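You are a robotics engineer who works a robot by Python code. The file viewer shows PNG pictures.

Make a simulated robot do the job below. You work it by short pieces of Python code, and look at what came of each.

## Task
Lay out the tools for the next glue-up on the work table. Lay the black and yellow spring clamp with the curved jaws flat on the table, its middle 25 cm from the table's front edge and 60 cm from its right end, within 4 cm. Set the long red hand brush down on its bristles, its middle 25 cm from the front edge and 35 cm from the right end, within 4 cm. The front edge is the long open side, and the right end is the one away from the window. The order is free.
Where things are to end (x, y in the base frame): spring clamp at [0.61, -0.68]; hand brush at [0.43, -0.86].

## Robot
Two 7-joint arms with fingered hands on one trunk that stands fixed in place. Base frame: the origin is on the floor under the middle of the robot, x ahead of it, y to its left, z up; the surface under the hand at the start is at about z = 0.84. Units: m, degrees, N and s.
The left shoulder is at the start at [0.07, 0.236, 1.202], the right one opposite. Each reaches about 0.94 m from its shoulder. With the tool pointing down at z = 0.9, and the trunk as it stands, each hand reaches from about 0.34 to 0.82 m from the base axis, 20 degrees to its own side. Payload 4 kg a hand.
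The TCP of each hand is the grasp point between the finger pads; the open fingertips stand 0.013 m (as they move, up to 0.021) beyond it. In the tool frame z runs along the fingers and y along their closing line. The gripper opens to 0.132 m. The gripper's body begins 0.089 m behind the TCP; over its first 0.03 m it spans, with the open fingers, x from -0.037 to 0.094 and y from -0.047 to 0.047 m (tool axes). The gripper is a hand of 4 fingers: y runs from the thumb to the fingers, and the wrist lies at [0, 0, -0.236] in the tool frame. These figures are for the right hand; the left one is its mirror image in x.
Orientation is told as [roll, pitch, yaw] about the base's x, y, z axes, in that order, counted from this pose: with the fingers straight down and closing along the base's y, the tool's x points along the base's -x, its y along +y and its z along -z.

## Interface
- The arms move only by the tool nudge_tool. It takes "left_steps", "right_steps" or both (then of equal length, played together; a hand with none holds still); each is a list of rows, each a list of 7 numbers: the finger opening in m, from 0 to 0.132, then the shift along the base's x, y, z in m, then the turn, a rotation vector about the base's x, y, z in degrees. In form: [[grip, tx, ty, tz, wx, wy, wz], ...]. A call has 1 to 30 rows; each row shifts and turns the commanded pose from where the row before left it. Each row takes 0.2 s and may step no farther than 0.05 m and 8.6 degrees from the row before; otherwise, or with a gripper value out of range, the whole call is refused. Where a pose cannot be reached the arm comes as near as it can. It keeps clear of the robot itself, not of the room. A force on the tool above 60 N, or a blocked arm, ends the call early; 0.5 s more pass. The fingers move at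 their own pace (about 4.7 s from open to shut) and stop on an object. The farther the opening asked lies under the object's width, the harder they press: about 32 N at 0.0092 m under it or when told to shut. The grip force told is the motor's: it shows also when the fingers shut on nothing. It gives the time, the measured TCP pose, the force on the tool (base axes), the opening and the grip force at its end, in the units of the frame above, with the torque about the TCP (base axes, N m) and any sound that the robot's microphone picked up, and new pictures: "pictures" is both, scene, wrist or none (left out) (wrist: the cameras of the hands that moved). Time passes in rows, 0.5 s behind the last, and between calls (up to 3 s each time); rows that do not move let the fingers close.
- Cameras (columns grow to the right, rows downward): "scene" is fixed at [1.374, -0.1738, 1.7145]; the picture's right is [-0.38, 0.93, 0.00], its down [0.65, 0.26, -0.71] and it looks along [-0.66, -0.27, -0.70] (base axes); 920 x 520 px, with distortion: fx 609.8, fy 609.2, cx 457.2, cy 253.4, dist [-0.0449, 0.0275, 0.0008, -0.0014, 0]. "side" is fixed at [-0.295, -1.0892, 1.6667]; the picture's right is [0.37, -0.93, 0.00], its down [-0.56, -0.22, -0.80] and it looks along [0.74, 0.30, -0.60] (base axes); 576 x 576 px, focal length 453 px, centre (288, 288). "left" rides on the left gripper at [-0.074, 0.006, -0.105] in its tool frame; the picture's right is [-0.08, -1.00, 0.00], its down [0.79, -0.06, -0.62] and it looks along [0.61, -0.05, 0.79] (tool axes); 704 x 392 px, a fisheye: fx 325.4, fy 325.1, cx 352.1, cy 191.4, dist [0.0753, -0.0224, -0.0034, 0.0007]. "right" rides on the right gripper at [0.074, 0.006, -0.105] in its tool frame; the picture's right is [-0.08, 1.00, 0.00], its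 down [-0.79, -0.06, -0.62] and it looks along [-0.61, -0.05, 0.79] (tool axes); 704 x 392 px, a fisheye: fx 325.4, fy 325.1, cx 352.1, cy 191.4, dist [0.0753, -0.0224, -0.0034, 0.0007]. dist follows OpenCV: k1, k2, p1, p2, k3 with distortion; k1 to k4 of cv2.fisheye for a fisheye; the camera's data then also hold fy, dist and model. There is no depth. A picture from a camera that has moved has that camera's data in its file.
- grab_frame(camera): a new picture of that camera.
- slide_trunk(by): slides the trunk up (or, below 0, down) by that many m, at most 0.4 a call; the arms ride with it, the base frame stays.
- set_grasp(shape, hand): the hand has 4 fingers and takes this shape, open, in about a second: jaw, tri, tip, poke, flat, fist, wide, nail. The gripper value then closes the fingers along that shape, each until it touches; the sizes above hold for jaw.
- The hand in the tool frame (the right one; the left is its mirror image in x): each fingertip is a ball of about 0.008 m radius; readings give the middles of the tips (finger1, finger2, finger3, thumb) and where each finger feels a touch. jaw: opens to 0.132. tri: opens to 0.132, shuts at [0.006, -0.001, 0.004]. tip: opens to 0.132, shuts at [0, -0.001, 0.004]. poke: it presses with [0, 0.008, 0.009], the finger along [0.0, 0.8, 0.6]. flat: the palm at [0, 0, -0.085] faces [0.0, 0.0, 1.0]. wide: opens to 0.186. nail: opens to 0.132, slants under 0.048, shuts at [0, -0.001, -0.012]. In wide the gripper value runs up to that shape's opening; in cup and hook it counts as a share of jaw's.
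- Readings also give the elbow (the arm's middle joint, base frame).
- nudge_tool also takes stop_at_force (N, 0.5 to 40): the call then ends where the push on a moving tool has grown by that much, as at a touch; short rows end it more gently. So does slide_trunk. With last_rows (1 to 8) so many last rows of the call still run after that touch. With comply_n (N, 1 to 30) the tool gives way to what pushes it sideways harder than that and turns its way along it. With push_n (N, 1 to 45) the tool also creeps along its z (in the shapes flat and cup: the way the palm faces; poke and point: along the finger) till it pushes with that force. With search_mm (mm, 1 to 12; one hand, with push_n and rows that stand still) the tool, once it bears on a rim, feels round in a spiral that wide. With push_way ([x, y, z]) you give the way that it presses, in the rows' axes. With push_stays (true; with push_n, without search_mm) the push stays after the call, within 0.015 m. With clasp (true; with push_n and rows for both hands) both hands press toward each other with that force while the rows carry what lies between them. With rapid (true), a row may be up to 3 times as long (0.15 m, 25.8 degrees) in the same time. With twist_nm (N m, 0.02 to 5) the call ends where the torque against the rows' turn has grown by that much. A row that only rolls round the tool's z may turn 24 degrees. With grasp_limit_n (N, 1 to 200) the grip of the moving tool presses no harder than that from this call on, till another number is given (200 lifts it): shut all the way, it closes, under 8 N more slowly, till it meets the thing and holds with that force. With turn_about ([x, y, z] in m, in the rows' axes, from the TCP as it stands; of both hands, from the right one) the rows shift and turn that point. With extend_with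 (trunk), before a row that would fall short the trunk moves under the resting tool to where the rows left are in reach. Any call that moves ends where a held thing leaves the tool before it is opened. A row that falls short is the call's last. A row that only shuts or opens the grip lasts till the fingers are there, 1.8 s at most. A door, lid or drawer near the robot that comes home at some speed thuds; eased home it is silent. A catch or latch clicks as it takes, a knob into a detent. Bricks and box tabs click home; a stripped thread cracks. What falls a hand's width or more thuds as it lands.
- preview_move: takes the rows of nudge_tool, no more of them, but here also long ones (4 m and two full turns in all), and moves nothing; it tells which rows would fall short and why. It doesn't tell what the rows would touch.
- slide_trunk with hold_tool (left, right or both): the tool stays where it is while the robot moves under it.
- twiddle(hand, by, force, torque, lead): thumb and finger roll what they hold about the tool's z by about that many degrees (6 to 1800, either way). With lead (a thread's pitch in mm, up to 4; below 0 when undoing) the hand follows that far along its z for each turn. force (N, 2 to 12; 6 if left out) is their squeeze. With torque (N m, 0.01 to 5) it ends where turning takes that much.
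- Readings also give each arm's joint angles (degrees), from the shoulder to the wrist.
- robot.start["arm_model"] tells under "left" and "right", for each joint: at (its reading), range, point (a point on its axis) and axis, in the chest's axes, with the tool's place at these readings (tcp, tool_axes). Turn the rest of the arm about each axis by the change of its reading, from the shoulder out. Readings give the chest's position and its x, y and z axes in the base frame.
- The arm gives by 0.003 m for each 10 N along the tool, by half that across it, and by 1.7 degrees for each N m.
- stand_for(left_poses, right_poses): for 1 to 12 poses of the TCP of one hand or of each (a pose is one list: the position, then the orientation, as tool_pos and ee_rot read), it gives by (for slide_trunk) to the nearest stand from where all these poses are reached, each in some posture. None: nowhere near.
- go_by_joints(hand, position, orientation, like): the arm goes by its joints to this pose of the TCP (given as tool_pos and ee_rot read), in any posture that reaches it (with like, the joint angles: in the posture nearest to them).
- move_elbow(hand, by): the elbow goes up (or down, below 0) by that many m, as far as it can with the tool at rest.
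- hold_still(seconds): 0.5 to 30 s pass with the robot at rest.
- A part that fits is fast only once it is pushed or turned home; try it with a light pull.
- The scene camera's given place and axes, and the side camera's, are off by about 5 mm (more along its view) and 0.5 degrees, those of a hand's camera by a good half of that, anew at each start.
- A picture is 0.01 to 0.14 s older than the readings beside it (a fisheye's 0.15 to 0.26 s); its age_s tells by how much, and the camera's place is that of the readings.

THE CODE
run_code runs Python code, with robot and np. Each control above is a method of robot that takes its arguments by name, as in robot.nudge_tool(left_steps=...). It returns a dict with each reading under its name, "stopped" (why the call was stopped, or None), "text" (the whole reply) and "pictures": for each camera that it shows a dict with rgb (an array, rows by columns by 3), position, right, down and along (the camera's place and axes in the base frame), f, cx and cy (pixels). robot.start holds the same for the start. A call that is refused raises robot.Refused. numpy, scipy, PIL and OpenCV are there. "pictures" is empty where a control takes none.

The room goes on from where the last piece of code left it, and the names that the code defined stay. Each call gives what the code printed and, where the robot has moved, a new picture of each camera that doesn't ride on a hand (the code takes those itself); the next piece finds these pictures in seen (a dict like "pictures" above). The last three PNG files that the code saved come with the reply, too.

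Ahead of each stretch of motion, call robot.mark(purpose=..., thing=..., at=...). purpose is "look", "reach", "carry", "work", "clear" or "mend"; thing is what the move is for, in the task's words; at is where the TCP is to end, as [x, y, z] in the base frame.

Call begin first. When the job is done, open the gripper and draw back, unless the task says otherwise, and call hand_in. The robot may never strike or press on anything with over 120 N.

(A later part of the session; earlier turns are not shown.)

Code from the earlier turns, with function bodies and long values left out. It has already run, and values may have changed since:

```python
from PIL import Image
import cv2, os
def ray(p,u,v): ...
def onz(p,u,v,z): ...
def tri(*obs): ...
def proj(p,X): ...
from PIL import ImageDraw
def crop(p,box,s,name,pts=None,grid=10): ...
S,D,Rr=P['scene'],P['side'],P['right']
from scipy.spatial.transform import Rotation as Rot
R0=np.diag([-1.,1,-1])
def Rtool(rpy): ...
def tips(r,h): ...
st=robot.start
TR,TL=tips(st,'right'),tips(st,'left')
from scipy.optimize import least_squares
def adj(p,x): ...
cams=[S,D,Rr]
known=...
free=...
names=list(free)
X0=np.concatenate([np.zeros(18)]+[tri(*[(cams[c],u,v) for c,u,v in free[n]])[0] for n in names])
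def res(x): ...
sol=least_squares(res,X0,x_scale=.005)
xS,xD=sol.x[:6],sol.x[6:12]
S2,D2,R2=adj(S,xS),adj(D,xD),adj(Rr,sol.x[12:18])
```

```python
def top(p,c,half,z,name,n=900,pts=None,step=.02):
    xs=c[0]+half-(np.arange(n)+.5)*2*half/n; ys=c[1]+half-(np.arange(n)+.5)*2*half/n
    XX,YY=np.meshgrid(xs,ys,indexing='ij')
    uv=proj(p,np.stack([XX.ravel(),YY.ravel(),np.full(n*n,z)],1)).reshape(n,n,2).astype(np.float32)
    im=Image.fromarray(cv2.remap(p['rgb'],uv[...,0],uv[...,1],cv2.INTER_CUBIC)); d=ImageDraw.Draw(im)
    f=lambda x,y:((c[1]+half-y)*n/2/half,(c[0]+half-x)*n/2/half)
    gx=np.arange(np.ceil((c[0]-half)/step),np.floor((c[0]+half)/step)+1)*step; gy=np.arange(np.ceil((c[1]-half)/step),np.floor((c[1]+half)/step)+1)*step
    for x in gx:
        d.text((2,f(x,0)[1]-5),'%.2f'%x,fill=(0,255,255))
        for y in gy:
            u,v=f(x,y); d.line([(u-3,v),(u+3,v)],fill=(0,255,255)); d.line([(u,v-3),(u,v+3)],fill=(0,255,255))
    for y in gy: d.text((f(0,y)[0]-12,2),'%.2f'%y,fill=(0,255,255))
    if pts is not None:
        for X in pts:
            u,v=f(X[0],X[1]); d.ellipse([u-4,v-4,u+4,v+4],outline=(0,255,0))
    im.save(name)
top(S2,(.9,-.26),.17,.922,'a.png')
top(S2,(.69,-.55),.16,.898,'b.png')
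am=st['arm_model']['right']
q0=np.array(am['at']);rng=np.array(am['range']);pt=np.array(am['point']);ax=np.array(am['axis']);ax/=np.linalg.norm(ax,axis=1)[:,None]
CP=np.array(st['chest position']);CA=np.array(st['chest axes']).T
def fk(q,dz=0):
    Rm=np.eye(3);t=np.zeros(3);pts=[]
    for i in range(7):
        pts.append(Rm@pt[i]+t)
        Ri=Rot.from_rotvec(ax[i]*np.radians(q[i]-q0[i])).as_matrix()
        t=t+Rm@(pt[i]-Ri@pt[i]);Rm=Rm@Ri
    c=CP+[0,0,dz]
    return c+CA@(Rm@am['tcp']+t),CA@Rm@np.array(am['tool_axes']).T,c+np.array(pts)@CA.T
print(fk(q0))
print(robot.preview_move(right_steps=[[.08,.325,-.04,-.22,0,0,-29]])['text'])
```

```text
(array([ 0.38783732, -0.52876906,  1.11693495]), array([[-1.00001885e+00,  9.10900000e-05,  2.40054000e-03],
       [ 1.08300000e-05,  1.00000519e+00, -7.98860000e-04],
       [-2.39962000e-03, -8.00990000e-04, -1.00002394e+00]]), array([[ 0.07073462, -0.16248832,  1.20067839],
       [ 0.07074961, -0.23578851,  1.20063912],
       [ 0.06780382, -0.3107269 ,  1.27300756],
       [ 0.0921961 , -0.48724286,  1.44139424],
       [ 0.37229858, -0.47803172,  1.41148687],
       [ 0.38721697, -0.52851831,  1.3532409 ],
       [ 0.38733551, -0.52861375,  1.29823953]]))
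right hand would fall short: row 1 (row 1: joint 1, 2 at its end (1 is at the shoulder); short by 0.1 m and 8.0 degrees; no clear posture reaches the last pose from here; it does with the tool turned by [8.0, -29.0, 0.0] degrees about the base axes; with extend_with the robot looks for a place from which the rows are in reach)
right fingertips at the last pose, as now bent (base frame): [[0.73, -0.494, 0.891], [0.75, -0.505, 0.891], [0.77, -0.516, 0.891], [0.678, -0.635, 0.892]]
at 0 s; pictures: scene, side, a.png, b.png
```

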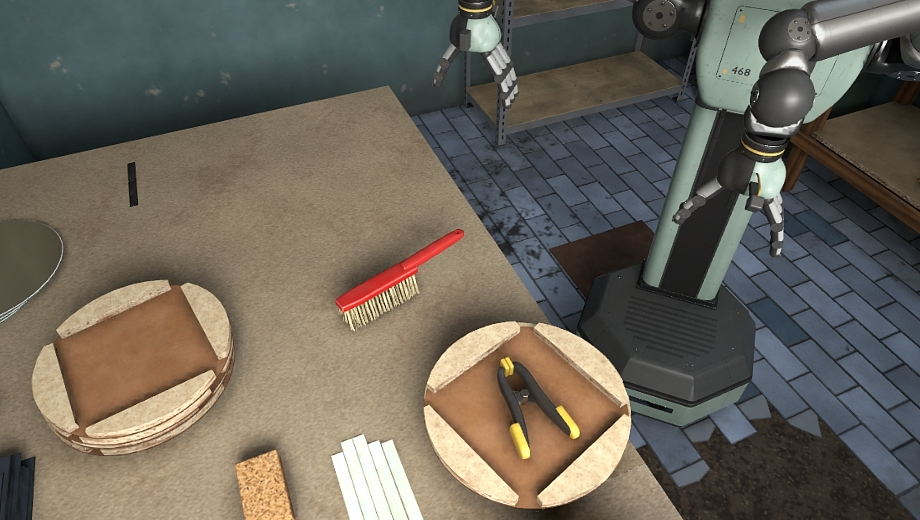

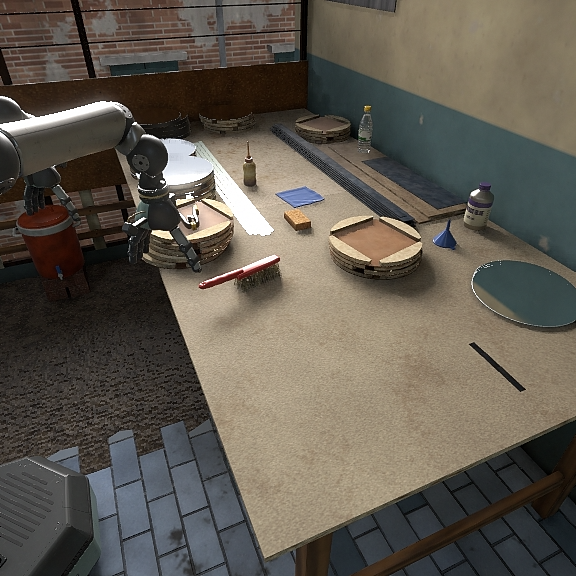

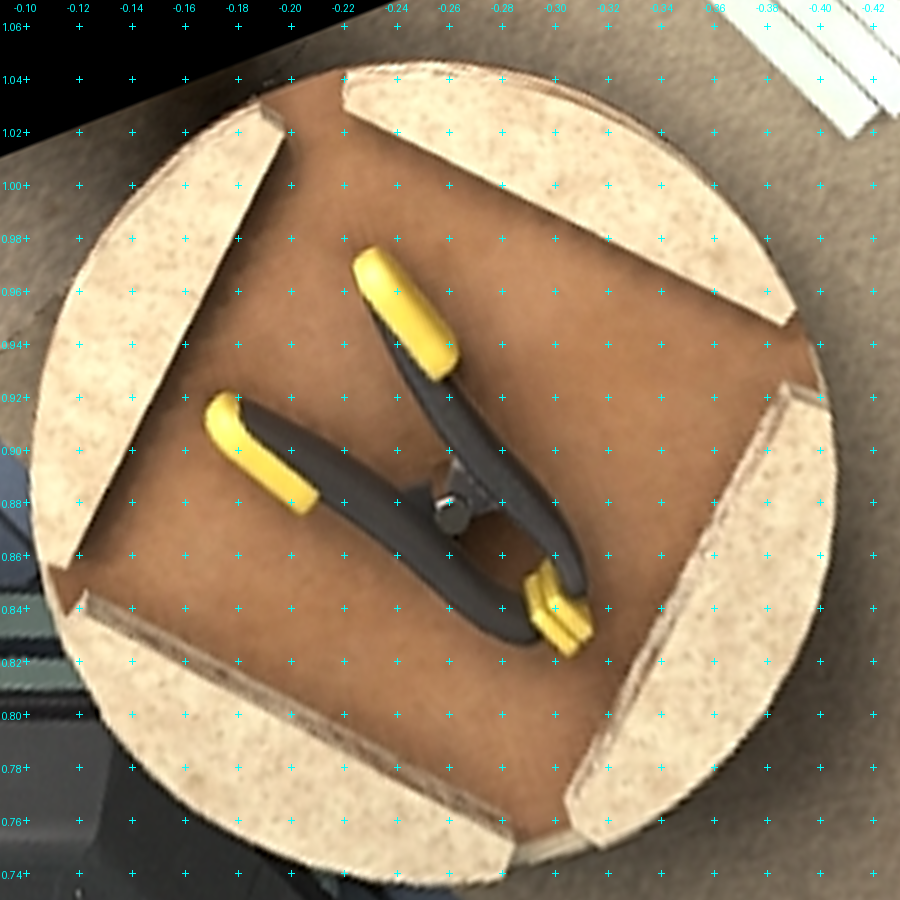

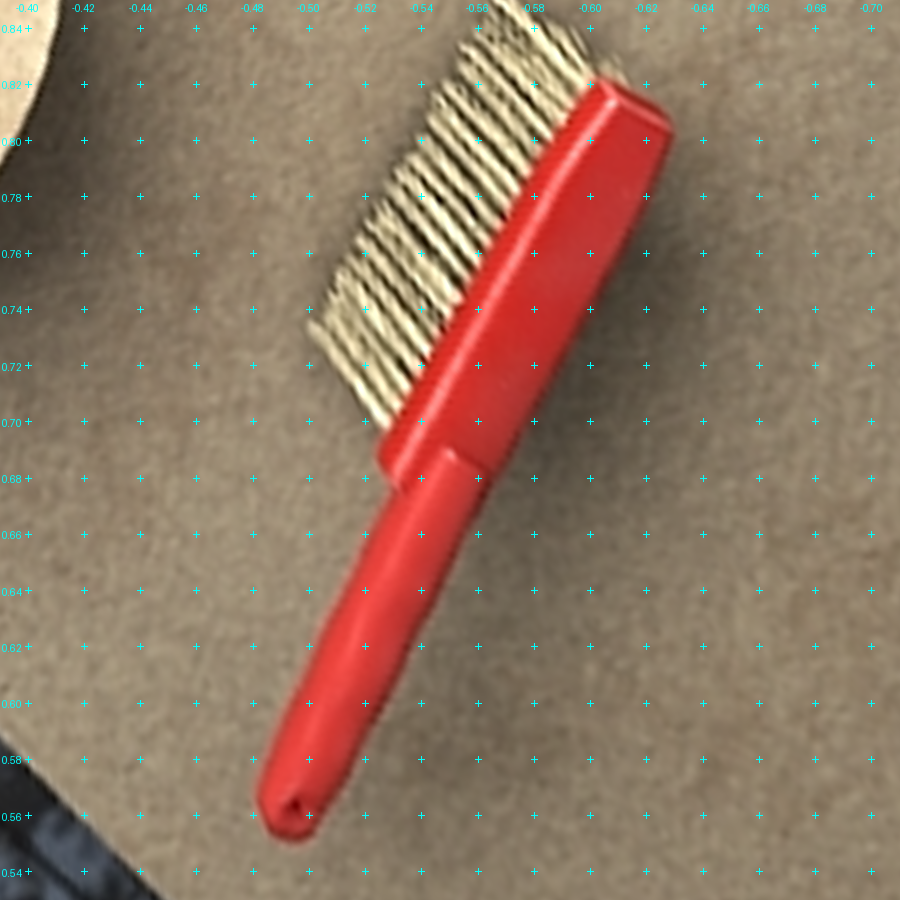

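```python
def Rg(yaw,tilt,roll=0,flip=False):
    # lean the fingers toward heading yaw by tilt
    M=Rot.from_euler('z',yaw,degrees=True)*Rot.from_euler('x',roll,degrees=True)*Rot.from_euler('y',-tilt,degrees=True)
    if flip: M=M*Rot.from_euler('z',180,degrees=True)
    return M.as_matrix()@R0
def rpy(Rm): return Rot.from_matrix(Rm@R0.T).as_euler('xyz',degrees=True)
def rod(a,t):
    K=np.array([[0,-a[2],a[1]],[a[2],0,-a[0]],[-a[1],a[0],0]]);return np.eye(3)+np.sin(t)*K+(1-np.cos(t))*K@K
def fk(q,dz=0):
    Rm=np.eye(3);t=np.zeros(3);pts=[]
    for i in range(7):
        pts.append(Rm@pt[i]+t)
        Ri=rod(ax[i],np.radians(q[i]-q0[i]))
        t=t+Rm@(pt[i]-Ri@pt[i]);Rm=Rm@Ri
    c=CP+[0,0,dz]
    return c+CA@(Rm@am['tcp']+t),CA@Rm@np.array(am['tool_axes']).T,c+np.array(pts)@CA.T
def ik(p,Rm,qi,dz=0,w=2e-5,m=2):
    def f(q):
        a,b,_=fk(q,dz)
        return np.r_[a-p,.15*(b-Rm).ravel(),w*(q-qi)]
    s=least_squares(f,np.clip(qi,rng[:,0]+m+.1,rng[:,1]-m-.1),bounds=(rng[:,0]+m,rng[:,1]-m),max_nfev=60)
    return s.x,np.linalg.norm(s.fun[:12])
np.set_printoptions(suppress=True,linewidth=160,precision=4)
import time;t0=time.time()
for nm,p,yaw,tl in[('brush',[.71,-.566,.892],-28,[10,20,30]),('bplace',[.447,-.877,.892],-50,[10,20,30]),('clamp',[.875,-.265,.92],40,[35,45,55]),('clamp',[.875,-.265,.92],30,[30,40,50])]:
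  for t in tl:
    for dz in(0,-.1):
        q,e=ik(np.array(p),Rg(yaw,t),q0,dz)
        print(nm,yaw,t,dz,q.round(0),round(e,4),fk(q,dz)[2][3].round(2))
    r=robot.stand_for(right_poses=[list(p)+list(rpy(Rg(yaw,t)))]);print('   ',r['text'])
print(time.time()-t0)
```

```text
brush -28 10 0 [-64. 145.  10.  57. -26.  37.  67.] 0.0297 [ 0.34 -0.43  1.3 ]
brush -28 10 -0.1 [-64. 145.  27.  43. -55.  41.  44.] 0.0199 [ 0.35 -0.42  1.2 ]
    by: None
brush -28 20 0 [-64. 145.  11.  60. -25.  27.  69.] 0.0069 [ 0.34 -0.43  1.3 ]
brush -28 20 -0.1 [-58. 144.  21.  54. -45.  33.  54.] 0.0 [ 0.33 -0.43  1.23]
    by: 0.0
brush -28 30 0 [-64. 137.  23.  68. -33.   9.  61.] 0.0 [ 0.32 -0.46  1.29]
brush -28 30 -0.1 [-52. 138.  21.  70. -40.  15.  59.] 0.0 [ 0.3  -0.46  1.24]
    by: -0.1
bplace -50 10 0 [-64. 121. -17.  38.  -5.  53.  75.] 0.0136 [ 0.24 -0.54  1.25]
bplace -50 10 -0.1 [-64. 123. -17.  23. -12.  70.  70.] 0.0003 [ 0.25 -0.53  1.15]
    by: None
bplace -50 20 0 [-58. 114.   5.  42. -35.  35.  46.] 0.0 [ 0.21 -0.55  1.25]
bplace -50 20 -0.1 [-43. 118.  -4.  42. -44.  41.  40.] 0.0 [ 0.21 -0.54  1.2 ]
    by: 0.0
bplace -50 30 0 [ 31.  82. -23.  49. -61. -16.   6.] 0.0001 [ 0.13 -0.58  1.16]
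bplace -50 30 -0.1 [-18. 109.  -8.  58. -48.  15.  34.] 0.0 [ 0.14 -0.56  1.2 ]
    by: -0.1
clamp 40 35 0 [-64. 145.  31.  74.  -8.  17.  20.] 0.0976 [ 0.35 -0.42  1.31]
clamp 40 35 -0.1 [-64. 145.  42.  65. -19.  25.  15.] 0.0672 [ 0.35 -0.42  1.21]
    by: None
clamp 40 45 0 [-64. 145.  28.  75.   1.  14.  23.] 0.0896 [ 0.35 -0.42  1.3 ]
clamp 40 45 -0.1 [-64. 145.  37.  66.  -7.  24.  20.] 0.0514 [ 0.35 -0.42  1.21]
    by: None
clamp 40 55 0 [-64. 145.  24.  76.   9.  10.  26.] 0.0889 [ 0.35 -0.42  1.3 ]
clamp 40 55 -0.1 [-64. 145.  31.  67.   5.  20.  26.] 0.0439 [ 0.35 -0.42  1.21]
    by: None
clamp 30 30 0 [-64. 145.  34.  75. -14.  14.  26.] 0.1003 [ 0.35 -0.42  1.31]
clamp 30 30 -0.1 [-64. 145.  46.  67. -26.  20.  20.] 0.0731 [ 0.35 -0.42  1.21]
    by: None
clamp 30 40 0 [-64. 145.  31.  76.  -6.  10.  28.] 0.0872 [ 0.35 -0.42  1.31]
clamp 30 40 -0.1 [-64. 145.  42.  68. -17.  19.  24.] 0.0522 [ 0.35 -0.42  1.21]
    by: None
clamp 30 50 0 [-64. 145.  27.  77.   2.   6.  31.] 0.0808 [ 0.35 -0.42  1.3 ]
clamp 30 50 -0.1 [-64. 145.  37.  69.  -6.  15.  28.] 0.0371 [ 0.35 -0.42  1.21]
    by: -0.1
1.2086341381072998
at 0 s; pictures: scene, side
```

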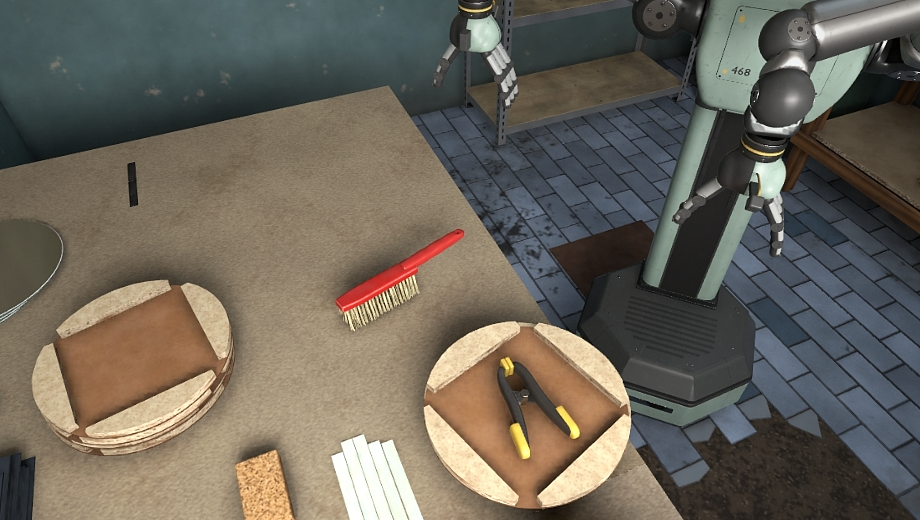

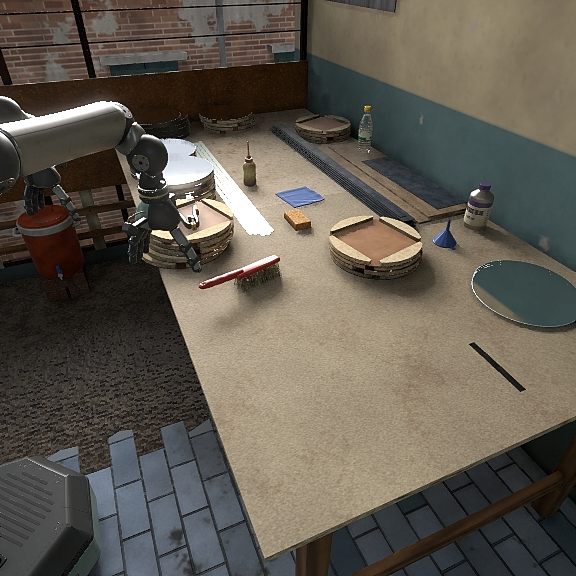

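```python
rs=np.random.default_rng(0)
def allik(p,Rm,dz,n=14):
    out=[]
    for k in range(n):
        qi=np.array([rs.uniform(40,140),rs.uniform(0,70),rs.uniform(-140,140),rs.uniform(10,70),rs.uniform(-60,60),rs.uniform(-80,80),rs.uniform(-160,160)])
        q,e=ik(np.array(p),Rm,qi,dz,w=2e-6); out.append((e,q))
    out.sort(key=lambda a:a[0]);return out
for nm,p,yaw,tl in[('brush',[.71,-.566,.892],-28,[0,10,20]),('bplace',[.447,-.877,.892],-55,[10,20]),('clamp',[.875,-.265,.92],42,[35,45,55]),('clamp',[.875,-.265,.92],30,[30,35,40,45]),('clamp',[.86,-.278,.92],35,[30,35,40,45])]:
  for t in tl:
    for dz in(0,-.1):
        o=allik(p,Rg(yaw,t),dz,6)
        e,q=o[0]
        print(nm,p[0],yaw,t,dz,q.round(0),round(e,4),fk(q,dz)[2][3].round(2),sum(a[0]<.001 for a in o))
    r=robot.stand_for(right_poses=[list(p)+list(rpy(Rg(yaw,t)))]);print('   ',r['text'])
```

```text
brush 0.71 -28 0 0 [ 78.  27.   6.  10.   0. -87. -89.] 0.0096 [ 0.38 -0.4   1.17] 0
brush 0.71 -28 0 -0.1 [ 87.  27.   2.  10.   0. -96. -89.] 0.0075 [ 0.38 -0.4   1.11] 0
    by: None
brush 0.71 -28 10 0 [ 60.  24.  13.  41.   3. -94. -92.] 0.0 [ 0.36 -0.38  1.07] 3
brush 0.71 -28 10 -0.1 [  91.   22.    6.    4.   54.  -81. -138.] 0.0 [ 0.39 -0.37  1.14] 3
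    by: None
brush 0.71 -28 20 0 [ 82.  44. -70.  34. -73. -20.  11.] 0.0 [ 0.34 -0.46  1.18] 6
brush 0.71 -28 20 -0.1 [ 111.   41. -127.   43.  -67.   17.   33.] 0.0 [ 0.34 -0.45  1.18] 6
    by: 0.0
bplace 0.447 -55 10 0 [  66.   56.   23.   14.   13.  -80. -107.] 0.0 [ 0.25 -0.53  1.15] 2
bplace 0.447 -55 10 -0.1 [-63. 123. -22.  25.  -3.  70.  83.] 0.0 [ 0.24 -0.53  1.16] 2
    by: None
bplace 0.447 -55 20 0 [ 38.  47.  45.  49.  -7. -87. -89.] 0.0 [ 0.22 -0.51  1.04] 6
bplace 0.447 -55 20 -0.1 [138.  52. 145.  51.  -5.  46.  80.] 0.0 [ 0.22 -0.52  1.23] 6
    by: 0.0
clamp 0.875 42 35 0 [  87.   12. -145.   10.   -7.   56.   22.] 0.0076 [ 0.41 -0.29  1.16] 0
clamp 0.875 42 35 -0.1 [  86.    7.   29.   10.    0.  -74. -147.] 0.0034 [ 0.41 -0.29  1.11] 0
    by: None
clamp 0.875 42 45 0 [  89.   20. -134.   23.   -6.   46.   15.] 0.0 [ 0.4  -0.33  1.18] 5
clamp 0.875 42 45 -0.1 [  85.   14.   25.    5.  -36.  -62. -117.] 0.0 [ 0.41 -0.33  1.1 ] 5
    by: None
clamp 0.875 42 55 0 [ 82.  22. -91.  17. -36.  38. -29.] 0.0 [ 0.4  -0.33  1.15] 6
clamp 0.875 42 55 -0.1 [  79.   16.   23.   12.  -53.  -51. -104.] 0.0 [ 0.4  -0.34  1.06] 5
    by: None
clamp 0.875 30 30 0 [  79.    5.   22.   10.    0.  -65. -134.] 0.002 [ 0.41 -0.28  1.16] 0
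clamp 0.875 30 30 -0.1 [  87.    4.   21.   12.    9.  -74. -139.] 0.0 [ 0.42 -0.27  1.11] 1
    by: None
clamp 0.875 30 35 0 [  83.    4.   43.    4.   29.  -55. -168.] 0.0 [ 0.42 -0.28  1.18] 4
clamp 0.875 30 35 -0.1 [ 84.  11.  10.  12. -38. -66. -95.] 0.0 [ 0.41 -0.31  1.1 ] 4
    by: None
clamp 0.875 30 40 0 [ 83.   1.  65.  13.  45. -46. 165.] 0.0 [ 0.42 -0.27  1.17] 4
clamp 0.875 30 40 -0.1 [ 90.  -0.  55.  16.  52. -56. 167.] 0.0 [ 0.42 -0.26  1.12] 5
    by: None
clamp 0.875 30 45 0 [ 74.  -7.  57.  35.  37. -61. 170.] 0.0 [ 0.41 -0.22  1.12] 6
clamp 0.875 30 45 -0.1 [ 88.  -5.  65.  28.  57. -54. 154.] 0.0 [ 0.42 -0.24  1.1 ] 5
    by: -0.1
clamp 0.86 35 30 0 [  76.    8.   20.   15.  -16.  -70. -125.] 0.0 [ 0.41 -0.3   1.14] 6
clamp 0.86 35 30 -0.1 [ 100.   11. -145.   14.  -31.   60.   14.] 0.0021 [ 0.41 -0.28  1.13] 0
    by: None
clamp 0.86 35 35 0 [  90.   13. -125.   12.  -37.   45.   -4.] 0.0 [ 0.42 -0.29  1.18] 5
clamp 0.86 35 35 -0.1 [ 102.   17. -131.   24.  -38.   48.    3.] 0.0 [ 0.41 -0.31  1.15] 2
    by: None
clamp 0.86 35 40 0 [ 79.  16.  -0.   4. -48. -44. -94.] 0.0 [ 0.41 -0.33  1.17] 6
clamp 0.86 35 40 -0.1 [  73.   -2.   33.   43.   17.  -85. -159.] 0.0 [ 0.41 -0.24  1.02] 6
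    by: None
clamp 0.86 35 45 0 [ 80.  18. -18.   4. -56. -24. -80.] 0.0 [ 0.4  -0.33  1.17] 6
clamp 0.86 35 45 -0.1 [ 78.  -5.  44.  40.  44. -77. 170.] 0.0 [ 0.42 -0.23  1.05] 6
    by: -0.1
at 0 s; pictures: scene, side
```

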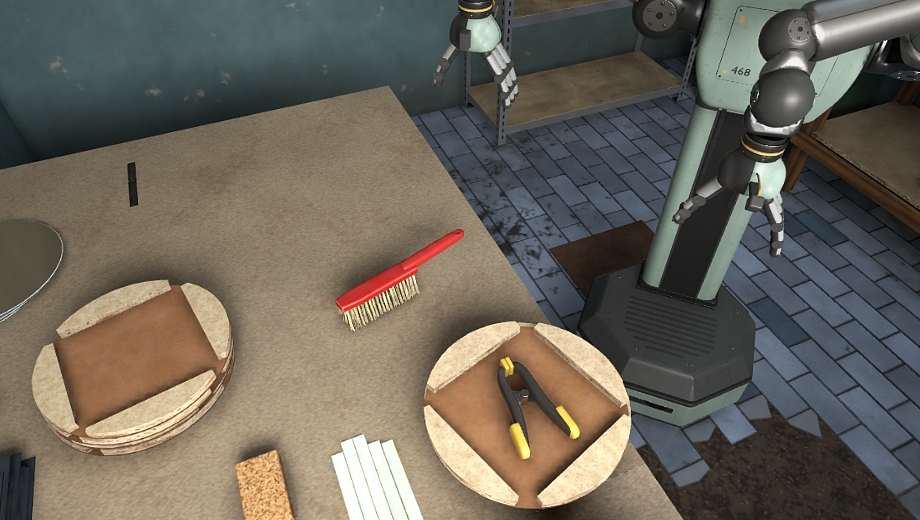

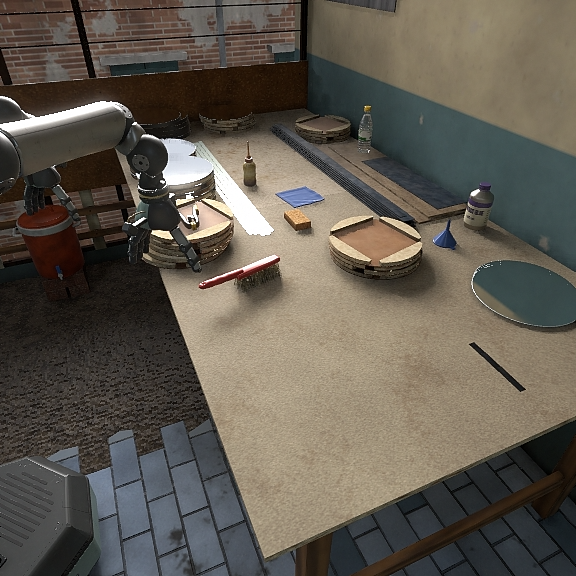

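```python
def ikc(p,Rm,qi,dz=0):
    return ik(np.array(p,float),Rm,np.array(qi,float),dz,w=5e-6)
for yaw in(30,35,40):
  for t in(40,45,50):
    for dz in(0,-.08):
        Rm=Rg(yaw,t,flip=True); p=np.array([.883,-.259,.92])-.008*Rm[:,2]
        q,e=ikc(p,Rm,[70,10,20,30,0,-70,50],dz);print(yaw,t,dz,q.round(0),round(e,4),fk(q,dz)[2][3].round(2))
for t in(10,12,15):
  for p,yaw in(([.71,-.566,.892],-28),([.70,-.561,.99],-28),([.445,-.878,.892],-50),([.445,-.878,.95],-50)):
    q,e=ikc(p,Rg(yaw,t),[60,35,0,40,-20,-80,-70]);print(t,p,q.round(0),round(e,4),fk(q)[2][3].round(2))
qp,e=ikc([.69,-.556,.98],Rg(-28,14),[60,45,-10,50,-35,-70,-50]);print(qp,e)
for s in np.linspace(0,1,11):
    a,b,c=fk(q0+(qp-q0)*s);print(round(s,1),a.round(3),b[:,2].round(2),c[3].round(2))
def rv(Ra,Rb): return Rot.from_matrix(Rb@Ra.T).as_rotvec(degrees=True)
p0=np.array(st['right_tool_pos']);Rs=Rtool(st['right_ee_rot'])
for p,Rm in(([.71,-.566,.892],Rg(-28,14)),([.445,-.878,.892],Rg(-50,14)),([.878,-.263,.926],Rg(35,45,flip=True))):
    print(robot.preview_move(right_steps=[[.08,*(np.array(p)-p0),*rv(Rs,Rm)]])['text'])
```

```text
30 40 0 [ 66.   0.  30.  36.  -8. -71.  48.] 0.0 [ 0.4  -0.25  1.08]
30 40 -0.08 [ 70.  -1.  29.  40.  -5. -79.  48.] 0.0 [ 0.41 -0.25  1.03]
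30 45 0 [ 62.  -2.  35.  42. -12. -70.  47.] 0.0 [ 0.39 -0.24  1.06]
30 45 -0.08 [ 67.  -3.  34.  47.  -8. -78.  47.] 0.0 [ 0.4  -0.24  1.01]
30 50 0 [ 60.  -3.  40.  46. -16. -68.  47.] 0.0 [ 0.38 -0.24  1.05]
30 50 -0.08 [ 65.  -5.  39.  51. -12. -76.  46.] 0.0 [ 0.4  -0.23  1.  ]
35 40 0 [ 69.   3.  32.  28. -11. -69.  45.] 0.0 [ 0.4  -0.27  1.1 ]
35 40 -0.08 [ 74.   2.  31.  34.  -9. -78.  46.] 0.0 [ 0.41 -0.26  1.05]
35 45 0 [ 66.   1.  37.  35. -15. -69.  45.] 0.0 [ 0.4  -0.26  1.08]
35 45 -0.08 [ 70.  -1.  36.  41. -12. -78.  45.] 0.0 [ 0.41 -0.25  1.03]
35 50 0 [ 63.  -0.  42.  39. -20. -68.  44.] 0.0 [ 0.39 -0.26  1.06]
35 50 -0.08 [ 68.  -3.  42.  45. -15. -77.  44.] 0.0 [ 0.4  -0.24  1.01]
40 40 0 [ 78.   7.  37.  10.  -0. -64.  28.] 0.0003 [ 0.41 -0.3   1.15]
40 40 -0.08 [ 78.   5.  33.  23. -10. -76.  42.] 0.0 [ 0.41 -0.28  1.08]
40 45 0 [ 70.   5.  38.  23. -16. -67.  40.] 0.0 [ 0.4  -0.29  1.11]
40 45 -0.08 [ 74.   3.  38.  32. -15. -77.  42.] 0.0 [ 0.41 -0.27  1.05]
40 50 0 [ 67.   4.  44.  28. -22. -67.  41.] 0.0 [ 0.4  -0.28  1.09]
40 50 -0.08 [ 71.   1.  44.  37. -18. -77.  42.] 0.0 [ 0.41 -0.26  1.03]
10 [0.71, -0.566, 0.892] [ 61.  26.  15.  38. -22. -93. -70.] 0.0 [ 0.36 -0.4   1.08]
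10 [0.7, -0.561, 0.99] [  65.   25.   17.   48.  -20. -106.  -73.] 0.0 [ 0.37 -0.39  1.1 ]
10 [0.445, -0.878, 0.892] [ 64.  59.  22.  13. -12. -80. -89.] 0.0 [ 0.23 -0.54  1.15]
10 [0.445, -0.878, 0.95] [ 68.  60.  21.  18. -19. -88. -83.] 0.0 [ 0.23 -0.54  1.17]
12 [0.71, -0.566, 0.892] [ 58.  25.  17.  43. -23. -93. -70.] 0.0 [ 0.35 -0.39  1.06]
12 [0.7, -0.561, 0.99] [  63.   24.   18.   52.  -20. -106.  -73.] 0.0 [ 0.36 -0.39  1.09]
12 [0.445, -0.878, 0.892] [ 55.  58.  30.  22. -23. -82. -79.] 0.0 [ 0.23 -0.54  1.13]
12 [0.445, -0.878, 0.95] [ 61.  60.  28.  25. -27. -89. -76.] 0.0 [ 0.23 -0.54  1.15]
15 [0.71, -0.566, 0.892] [ 55.  24.  18.  49. -23. -93. -69.] 0.0 [ 0.34 -0.39  1.04]
15 [0.7, -0.561, 0.99] [  60.   23.   19.   57.  -20. -105.  -74.] 0.0 [ 0.36 -0.38  1.07]
15 [0.445, -0.878, 0.892] [ 47.  57.  37.  30. -32. -83. -72.] 0.0 [ 0.22 -0.54  1.1 ]
15 [0.445, -0.878, 0.95] [ 52.  57.  37.  35. -30. -91. -75.] 0.0 [ 0.22 -0.54  1.11]
[  60.0537   22.3638   25.1872   56.4146  -36.4262 -107.3535  -60.8898] 1.0448387682502216e-05
0.0 [ 0.388 -0.529  1.117] [ 0. -0. -1.] [ 0.09 -0.49  1.44]
0.1 [ 0.462 -0.571  1.131] [ 0.32 -0.05 -0.95] [ 0.08 -0.53  1.39]
0.2 [ 0.525 -0.617  1.162] [ 0.58 -0.11 -0.81] [ 0.07 -0.56  1.33]
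0.3 [ 0.571 -0.669  1.196] [ 0.76 -0.21 -0.62] [ 0.08 -0.58  1.27]
0.4 [ 0.596 -0.723  1.218] [ 0.82 -0.34 -0.46] [ 0.1  -0.58  1.21]
0.5 [ 0.607 -0.772  1.215] [ 0.8  -0.47 -0.38] [ 0.13 -0.58  1.16]
0.6 [ 0.615 -0.802  1.183] [ 0.72 -0.57 -0.4 ] [ 0.17 -0.56  1.12]
0.7 [ 0.628 -0.8    1.127] [ 0.61 -0.59 -0.53] [ 0.22 -0.53  1.08]
0.8 [ 0.649 -0.757  1.063] [ 0.5  -0.51 -0.7 ] [ 0.27 -0.49  1.06]
0.9 [ 0.673 -0.672  1.009] [ 0.37 -0.33 -0.86] [ 0.32 -0.44  1.06]
1.0 [ 0.69  -0.556  0.98 ] [ 0.21 -0.11 -0.97] [ 0.36 -0.38  1.07]
right hand would fall short: row 1 (row 1: joint 1, 2 at its end (1 is at the shoulder); short by 0.02 m and 2.0 degrees; another posture of the arm reaches the last pose; with extend_with the robot looks for a place from which the rows are in reach)
right fingertips at the last pose, as now bent (base frame): [[0.726, -0.49, 0.883], [0.745, -0.5, 0.889], [0.765, -0.51, 0.894], [0.675, -0.631, 0.89]]
every row is in reach
right fingertips at the last pose, as now bent (base frame): [[0.488, -0.813, 0.883], [0.502, -0.83, 0.889], [0.516, -0.847, 0.894], [0.388, -0.926, 0.89]]
right hand would fall short: row 1 (row 1: joint 1, 7 at its end (1 is at the shoulder); short by 0.127 m and 32.0 degrees; another posture of the arm reaches the last pose; with extend_with the robot looks for a place from which the rows are in reach)
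right fingertips at the last pose, as now bent (base frame): [[0.936, -0.311, 0.94], [0.923, -0.32, 0.924], [0.91, -0.33, 0.908], [0.837, -0.199, 0.925]]
at 0 s; pictures: scene, side
```

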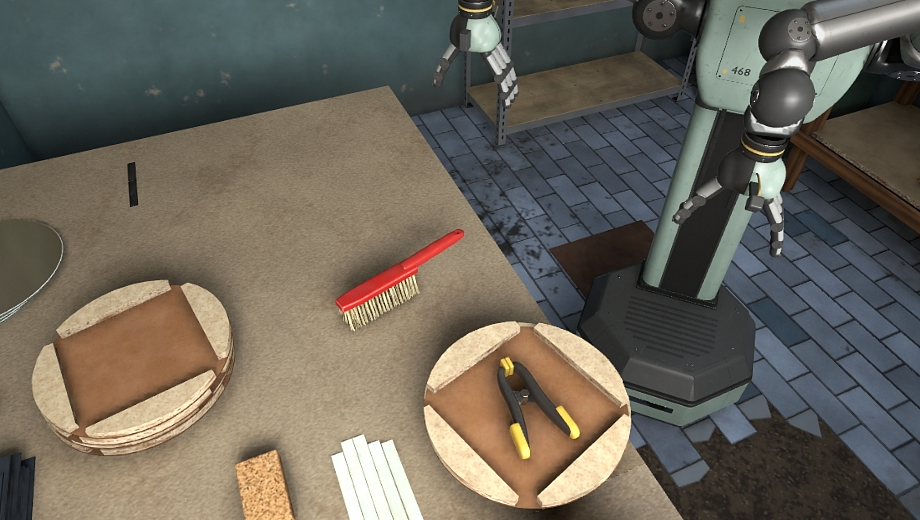

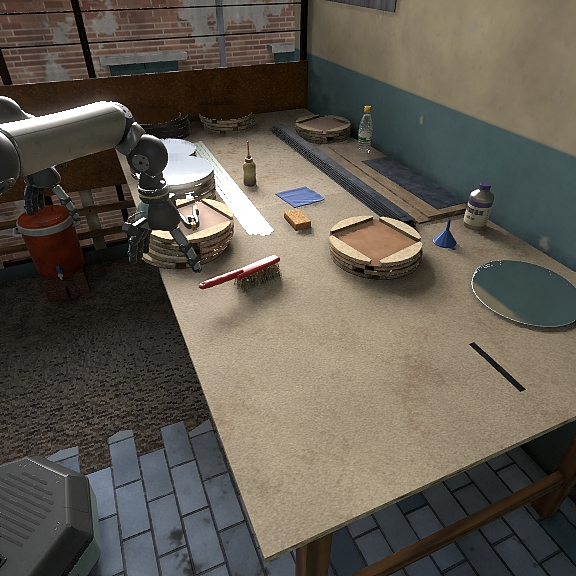

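```python
def dev(qa,qb):
    A=np.array([fk(qa+(qb-qa)*s)[0] for s in np.linspace(0,1,21)]);u=A[-1]-A[0];L=np.linalg.norm(u);u/=L
    d=(A-A[0])-np.outer((A-A[0])@u,u)
    return round(np.linalg.norm(d,axis=1).max(),3),round(A[:,2].min(),3),round(np.linalg.norm(np.diff(A,axis=0),axis=1).sum(),3),round(L,3)
for seed in([60,25,20,55,-20,-100,-70],[60,25,20,55,20,-100,-110],[70,35,-20,55,40,-100,-130],[70,35,-20,55,-60,-70,-30],[100,45,-90,45,-75,-10,10],[120,35,-135,50,-50,50,40]):
    q,e=ikc([.692,-.556,.965],Rg(-28,15),seed);print('B',q.round(0),round(e,4),dev(q0,q))
qa,e=ikc([.432,-.862,.965],Rg(-50,20),[-45,114,0,45,-40,45,50]);print(qa,e)
qb,e=ikc([.85,-.28,.99],Rg(37,45,flip=True),[65,0,37,45,-15,-85,45]);print(qb,e,dev(qa,qb))
for t in(18,20,22,25):
    print(t,robot.preview_move(right_steps=[[.08,*(np.array([.707,-.565,.892])-p0),*rv(Rs,Rg(-28,t))]])['text'])
# brush outline
for uv,z in[((335.5,300),.896),((342.5,307),.896),((457,232),.911),((461.5,230),.906),((399.5,262.5),.9035),((404,268),.9035),((416.5,266.5),.897),((380,273),.897),((386,285),.897)]:
    print(uv,onz(S2,*uv,z))
for uv,z in[((314,296.5),.896),((325.5,300),.896),((395.5,199),.911),((398,187),.904)]:
    print(uv,onz(R2,*uv,z))
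```

```text
B [  56.   22.   22.   60.  -22. -105.  -72.] 0.0 (np.float64(0.306), np.float64(0.965), np.float64(0.791), np.float64(0.341))
B [  55.   24.    8.   60.   21. -105. -105.] 0.0 (np.float64(0.357), np.float64(0.965), np.float64(0.93), np.float64(0.341))
B [  60.   25.   -1.   53.   49. -105. -128.] 0.0 (np.float64(0.404), np.float64(0.965), np.float64(1.068), np.float64(0.341))
B [ 72.  32.  13.  30. -82. -92. -15.] 0.0 (np.float64(0.27), np.float64(0.962), np.float64(0.715), np.float64(0.341))
B [ 99.  41. -95.  31. -81.  -2.  18.] 0.0 (np.float64(0.199), np.float64(0.846), np.float64(0.638), np.float64(0.341))
B [ 115.   39. -145.   49.  -58.   30.   43.] 0.0 (np.float64(0.25), np.float64(0.788), np.float64(0.736), np.float64(0.341))
[-33.049  115.6809 -10.2358  52.6946 -43.3681  32.341   41.8754] 1.0855993398756964e-05
[ 65.3871  -2.2873  41.002   50.1522 -17.0729 -84.3428  44.04  ] 9.939351620479579e-06 (np.float64(0.195), np.float64(0.831), np.float64(0.907), np.float64(0.717))
18 every row is in reach
right fingertips at the last pose, as now bent (base frame): [[0.723, -0.489, 0.882], [0.743, -0.499, 0.889], [0.762, -0.509, 0.896], [0.672, -0.631, 0.89]]
20 every row is in reach
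right fingertips at the last pose, as now bent (base frame): [[0.724, -0.489, 0.881], [0.743, -0.499, 0.889], [0.762, -0.509, 0.897], [0.673, -0.631, 0.89]]
22 every row is in reach
right fingertips at the last pose, as now bent (base frame): [[0.724, -0.489, 0.88], [0.743, -0.499, 0.889], [0.762, -0.509, 0.898], [0.673, -0.631, 0.89]]
25 every row is in reach
right fingertips at the last pose, as now bent (base frame): [[0.725, -0.49, 0.879], [0.743, -0.499, 0.889], [0.762, -0.509, 0.899], [0.673, -0.631, 0.89]]
(335.5, 300) [ 0.8029 -0.6296  0.896 ]
(342.5, 307) [ 0.8124 -0.6101  0.896 ]
(457, 232) [ 0.5745 -0.491   0.911 ]
(461.5, 230) [ 0.5609 -0.487   0.906 ]
(399.5, 262.5) [ 0.6837 -0.5616  0.9035]
(404, 268) [ 0.6934 -0.5478  0.9035]
(416.5, 266.5) [ 0.6758 -0.531   0.897 ]
(380, 273) [ 0.7159 -0.5862  0.897 ]
(386, 285) [ 0.7384 -0.5626  0.897 ]
(314, 296.5) [ 0.7978 -0.6294  0.896 ]
(325.5, 300) [ 0.8102 -0.6107  0.896 ]
(395.5, 199) [ 0.5745 -0.4906  0.911 ]
(398, 187) [ 0.5615 -0.4868  0.904 ]
at 0 s; pictures: scene, side
```

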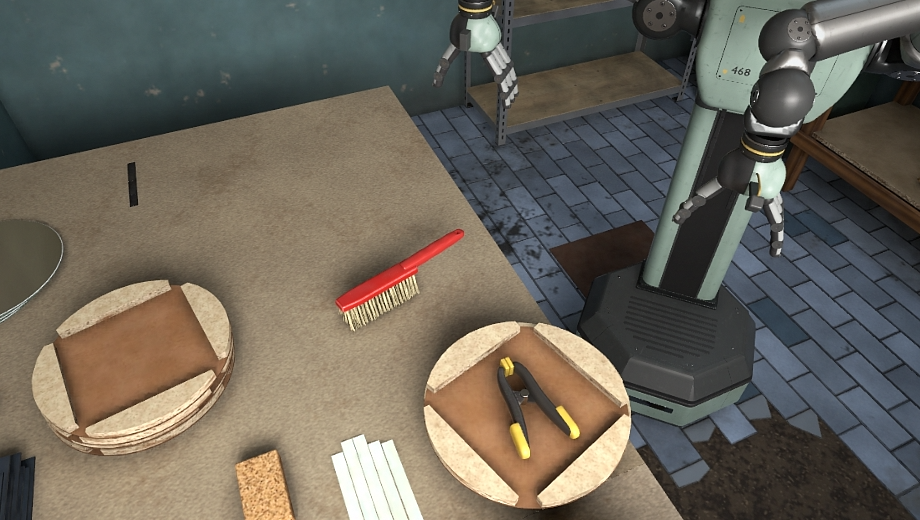

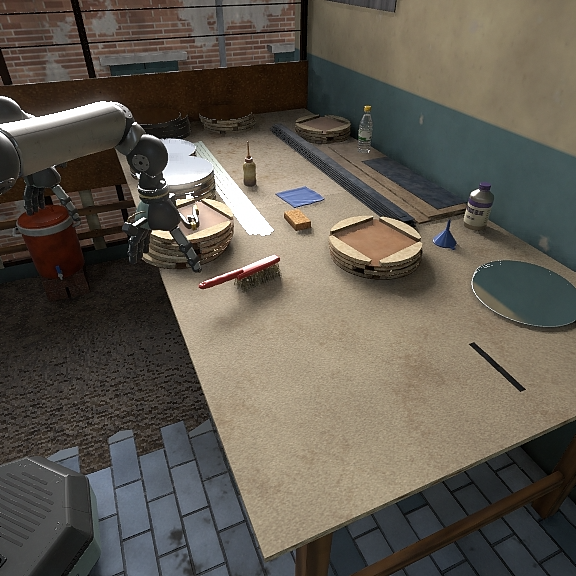

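```python
from scipy.spatial.transform import Slerp
from math import comb
last=st
def cur(): return np.array(last['right_tool_pos']),Rtool(last['right_ee_rot'])
def rows(ctrl,R1,g0,g1=None,vmax=.04,wmax=7,start=None,rs_=(0,1),gs=(0,1),nmin=2):
    pa,Ra=start if start else cur(); C=np.array([pa]+[np.array(c,float) for c in ctrl]);k=len(C)-1
    u=np.linspace(0,1,400);B=sum(comb(k,i)*(u**i*(1-u)**(k-i))[:,None]*C[i] for i in range(k+1))
    L=np.r_[0,np.cumsum(np.linalg.norm(np.diff(B,axis=0),axis=1))];w=rv(Ra,R1)
    g1=g0 if g1 is None else g1
    for n in range(nmin,200):
        v=np.minimum(1,np.minimum(np.arange(n)+.7,n-np.arange(n)-.3)/2.7);s=np.r_[0,np.cumsum(v)]/v.sum()
        Pn=np.stack([np.interp(s*L[-1],L,B[:,j]) for j in range(3)],1)
        sr=np.clip((s-rs_[0])/(rs_[1]-rs_[0]),0,1);sg=np.clip((s-gs[0])/(gs[1]-gs[0]),0,1)
        dP=np.diff(Pn,axis=0);dW=np.diff(sr)[:,None]*w
        if np.linalg.norm(dP,axis=1).max()<=vmax and np.linalg.norm(dW,axis=1).max()<=wmax:break
    return [[float(g0+(g1-g0)*sg[i+1]),*map(float,dP[i]),*map(float,dW[i])] for i in range(n)]
def show(r):
    print('\n'.join(l for l in r['text'].split('\n') if not l.startswith('left') and not l.startswith('chest axes')));print('stopped',r['stopped'])
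def go(rw,**k):
    global last
    last=robot.nudge_tool(right_steps=rw,**k);show(last);return last
Rb=Rg(-29,20)
gb=np.array([.7043,-.5635,.891])-.011*Rb[:,2]
pre=gb-.055*Rb[:,2]
rw=rows([pre-.09*Rb[:,2],pre],Rb,.132,.08,rs_=(0,.85))
pv=robot.preview_move(right_steps=rw+[[.08,*(gb-pre),0,0,0]])['text'];print(len(rw),gb,pre,pv)
if pv.startswith('every'):
    robot.mark(purpose='reach',thing='long red hand brush',at=[float(x) for x in gb])
    r=go(rw)
    W=robot.grab_frame(camera='right')['pictures']['right']
    W2=dict(W)
    crop(W,(152,40,552,392),2,'a.png',pts=[[.6886,-.5547,.9035],[.8029,-.6296,.896],[.8124,-.6101,.896],[.7043,-.5635,.898]],grid=20)
```

```text
11 [ 0.701  -0.5617  0.9013] [ 0.6846 -0.5526  0.953 ] every row is in reach
right fingertips at the last pose, as now bent (base frame): [[0.719, -0.486, 0.891], [0.738, -0.497, 0.898], [0.757, -0.507, 0.906], [0.665, -0.627, 0.9]]
time: 3.4
right_tool_pos: [0.6855, -0.5519, 0.9536]
right_ee_rot: [-0.1, -20.2, -28.6]
right_force: [-0.4, -0.9, -0.4]
right_ft_torque: [-0.01, 0.01, 0.01]
right_grip_width: 0.0788
right_gripper_force: 0.0
right_shape: jaw
right_fingertips: [[0.0236, 0.0481, 0.0049], [-0.0002, 0.0476, 0.0051], [-0.0226, 0.0476, 0.0052], [0.0002, -0.0486, 0.0043]]
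right_joint angles: [-54.6, 139.5, 21.1, 68.0, -43.8, 23.0, 59.0]
right_elbow: [0.3063, -0.4507, 1.3373]
right joints allow a turn about the tool's z of: [130.0, -240.0]
trunk travel left (down, up): [-0.681, 0.259]
chest position: [0.005, -0.0022, 1.2011]
stopped None
at 3 s; pictures: scene, side, a.png
```

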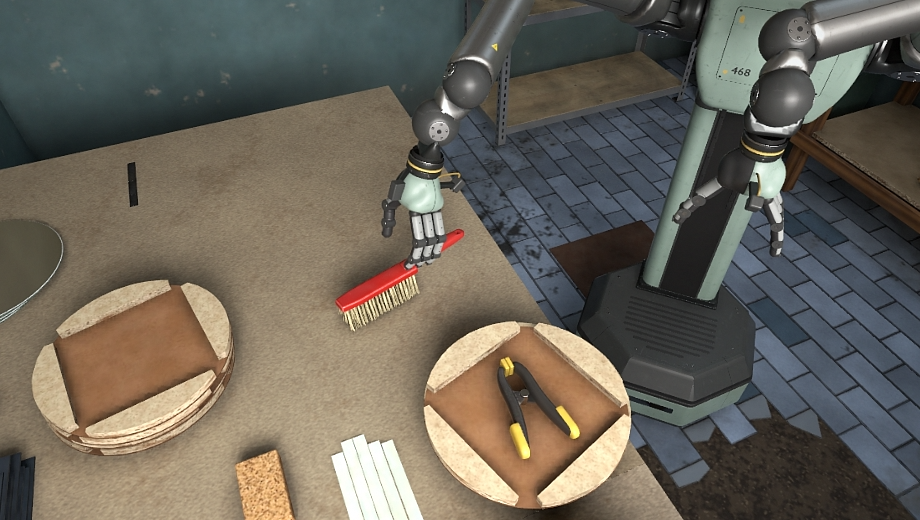

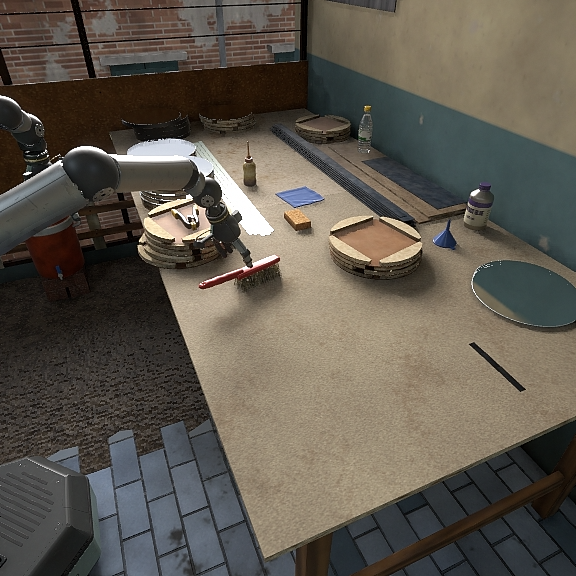

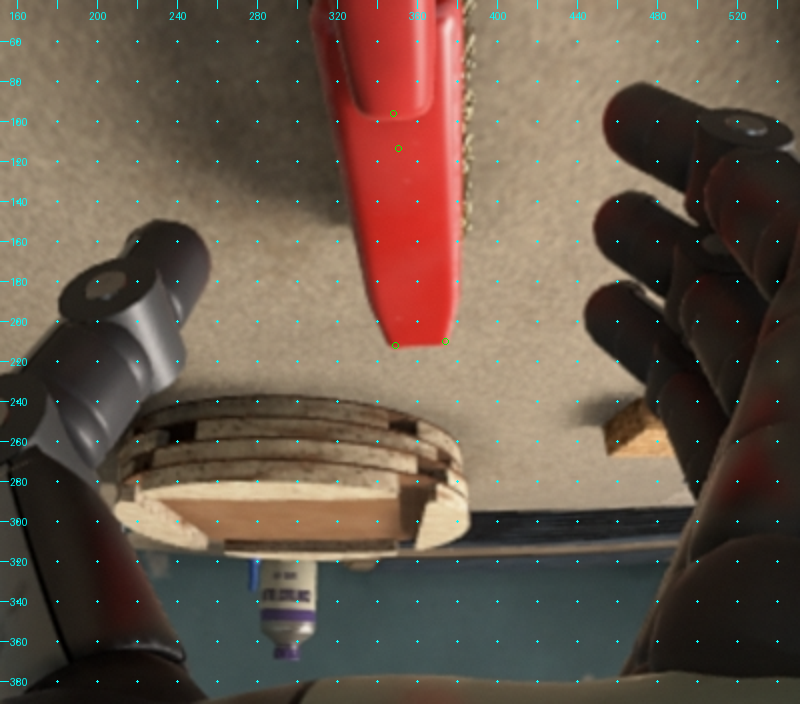

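```python
D1=adj(seen['side'],xD);S1=adj(seen['scene'],xS)
print(tri((S2,401.5,265.3),(W,348,98)),tri((S2,335.5,300),(W,347,212.5)),tri((S2,342.5,307),(W,375,211.5)))
T1=tips(last,'right')
crop(S1,(360,200,470,290),8,'a.png',pts=T1)
crop(D1,(135,185,275,280),7,'b.png',pts=T1)
crop(W,(252,0,452,230),4,'c.png',grid=20)
```

```text
(array([ 0.6891, -0.5551,  0.9039]), [0.0003, 0.0003]) (array([ 0.8022, -0.6307,  0.8956]), [0.0007, 0.0007]) (array([ 0.813 , -0.6097,  0.897 ]), [0.0001, 0.0001])
at 3 s; pictures: a.png, b.png, c.png
```

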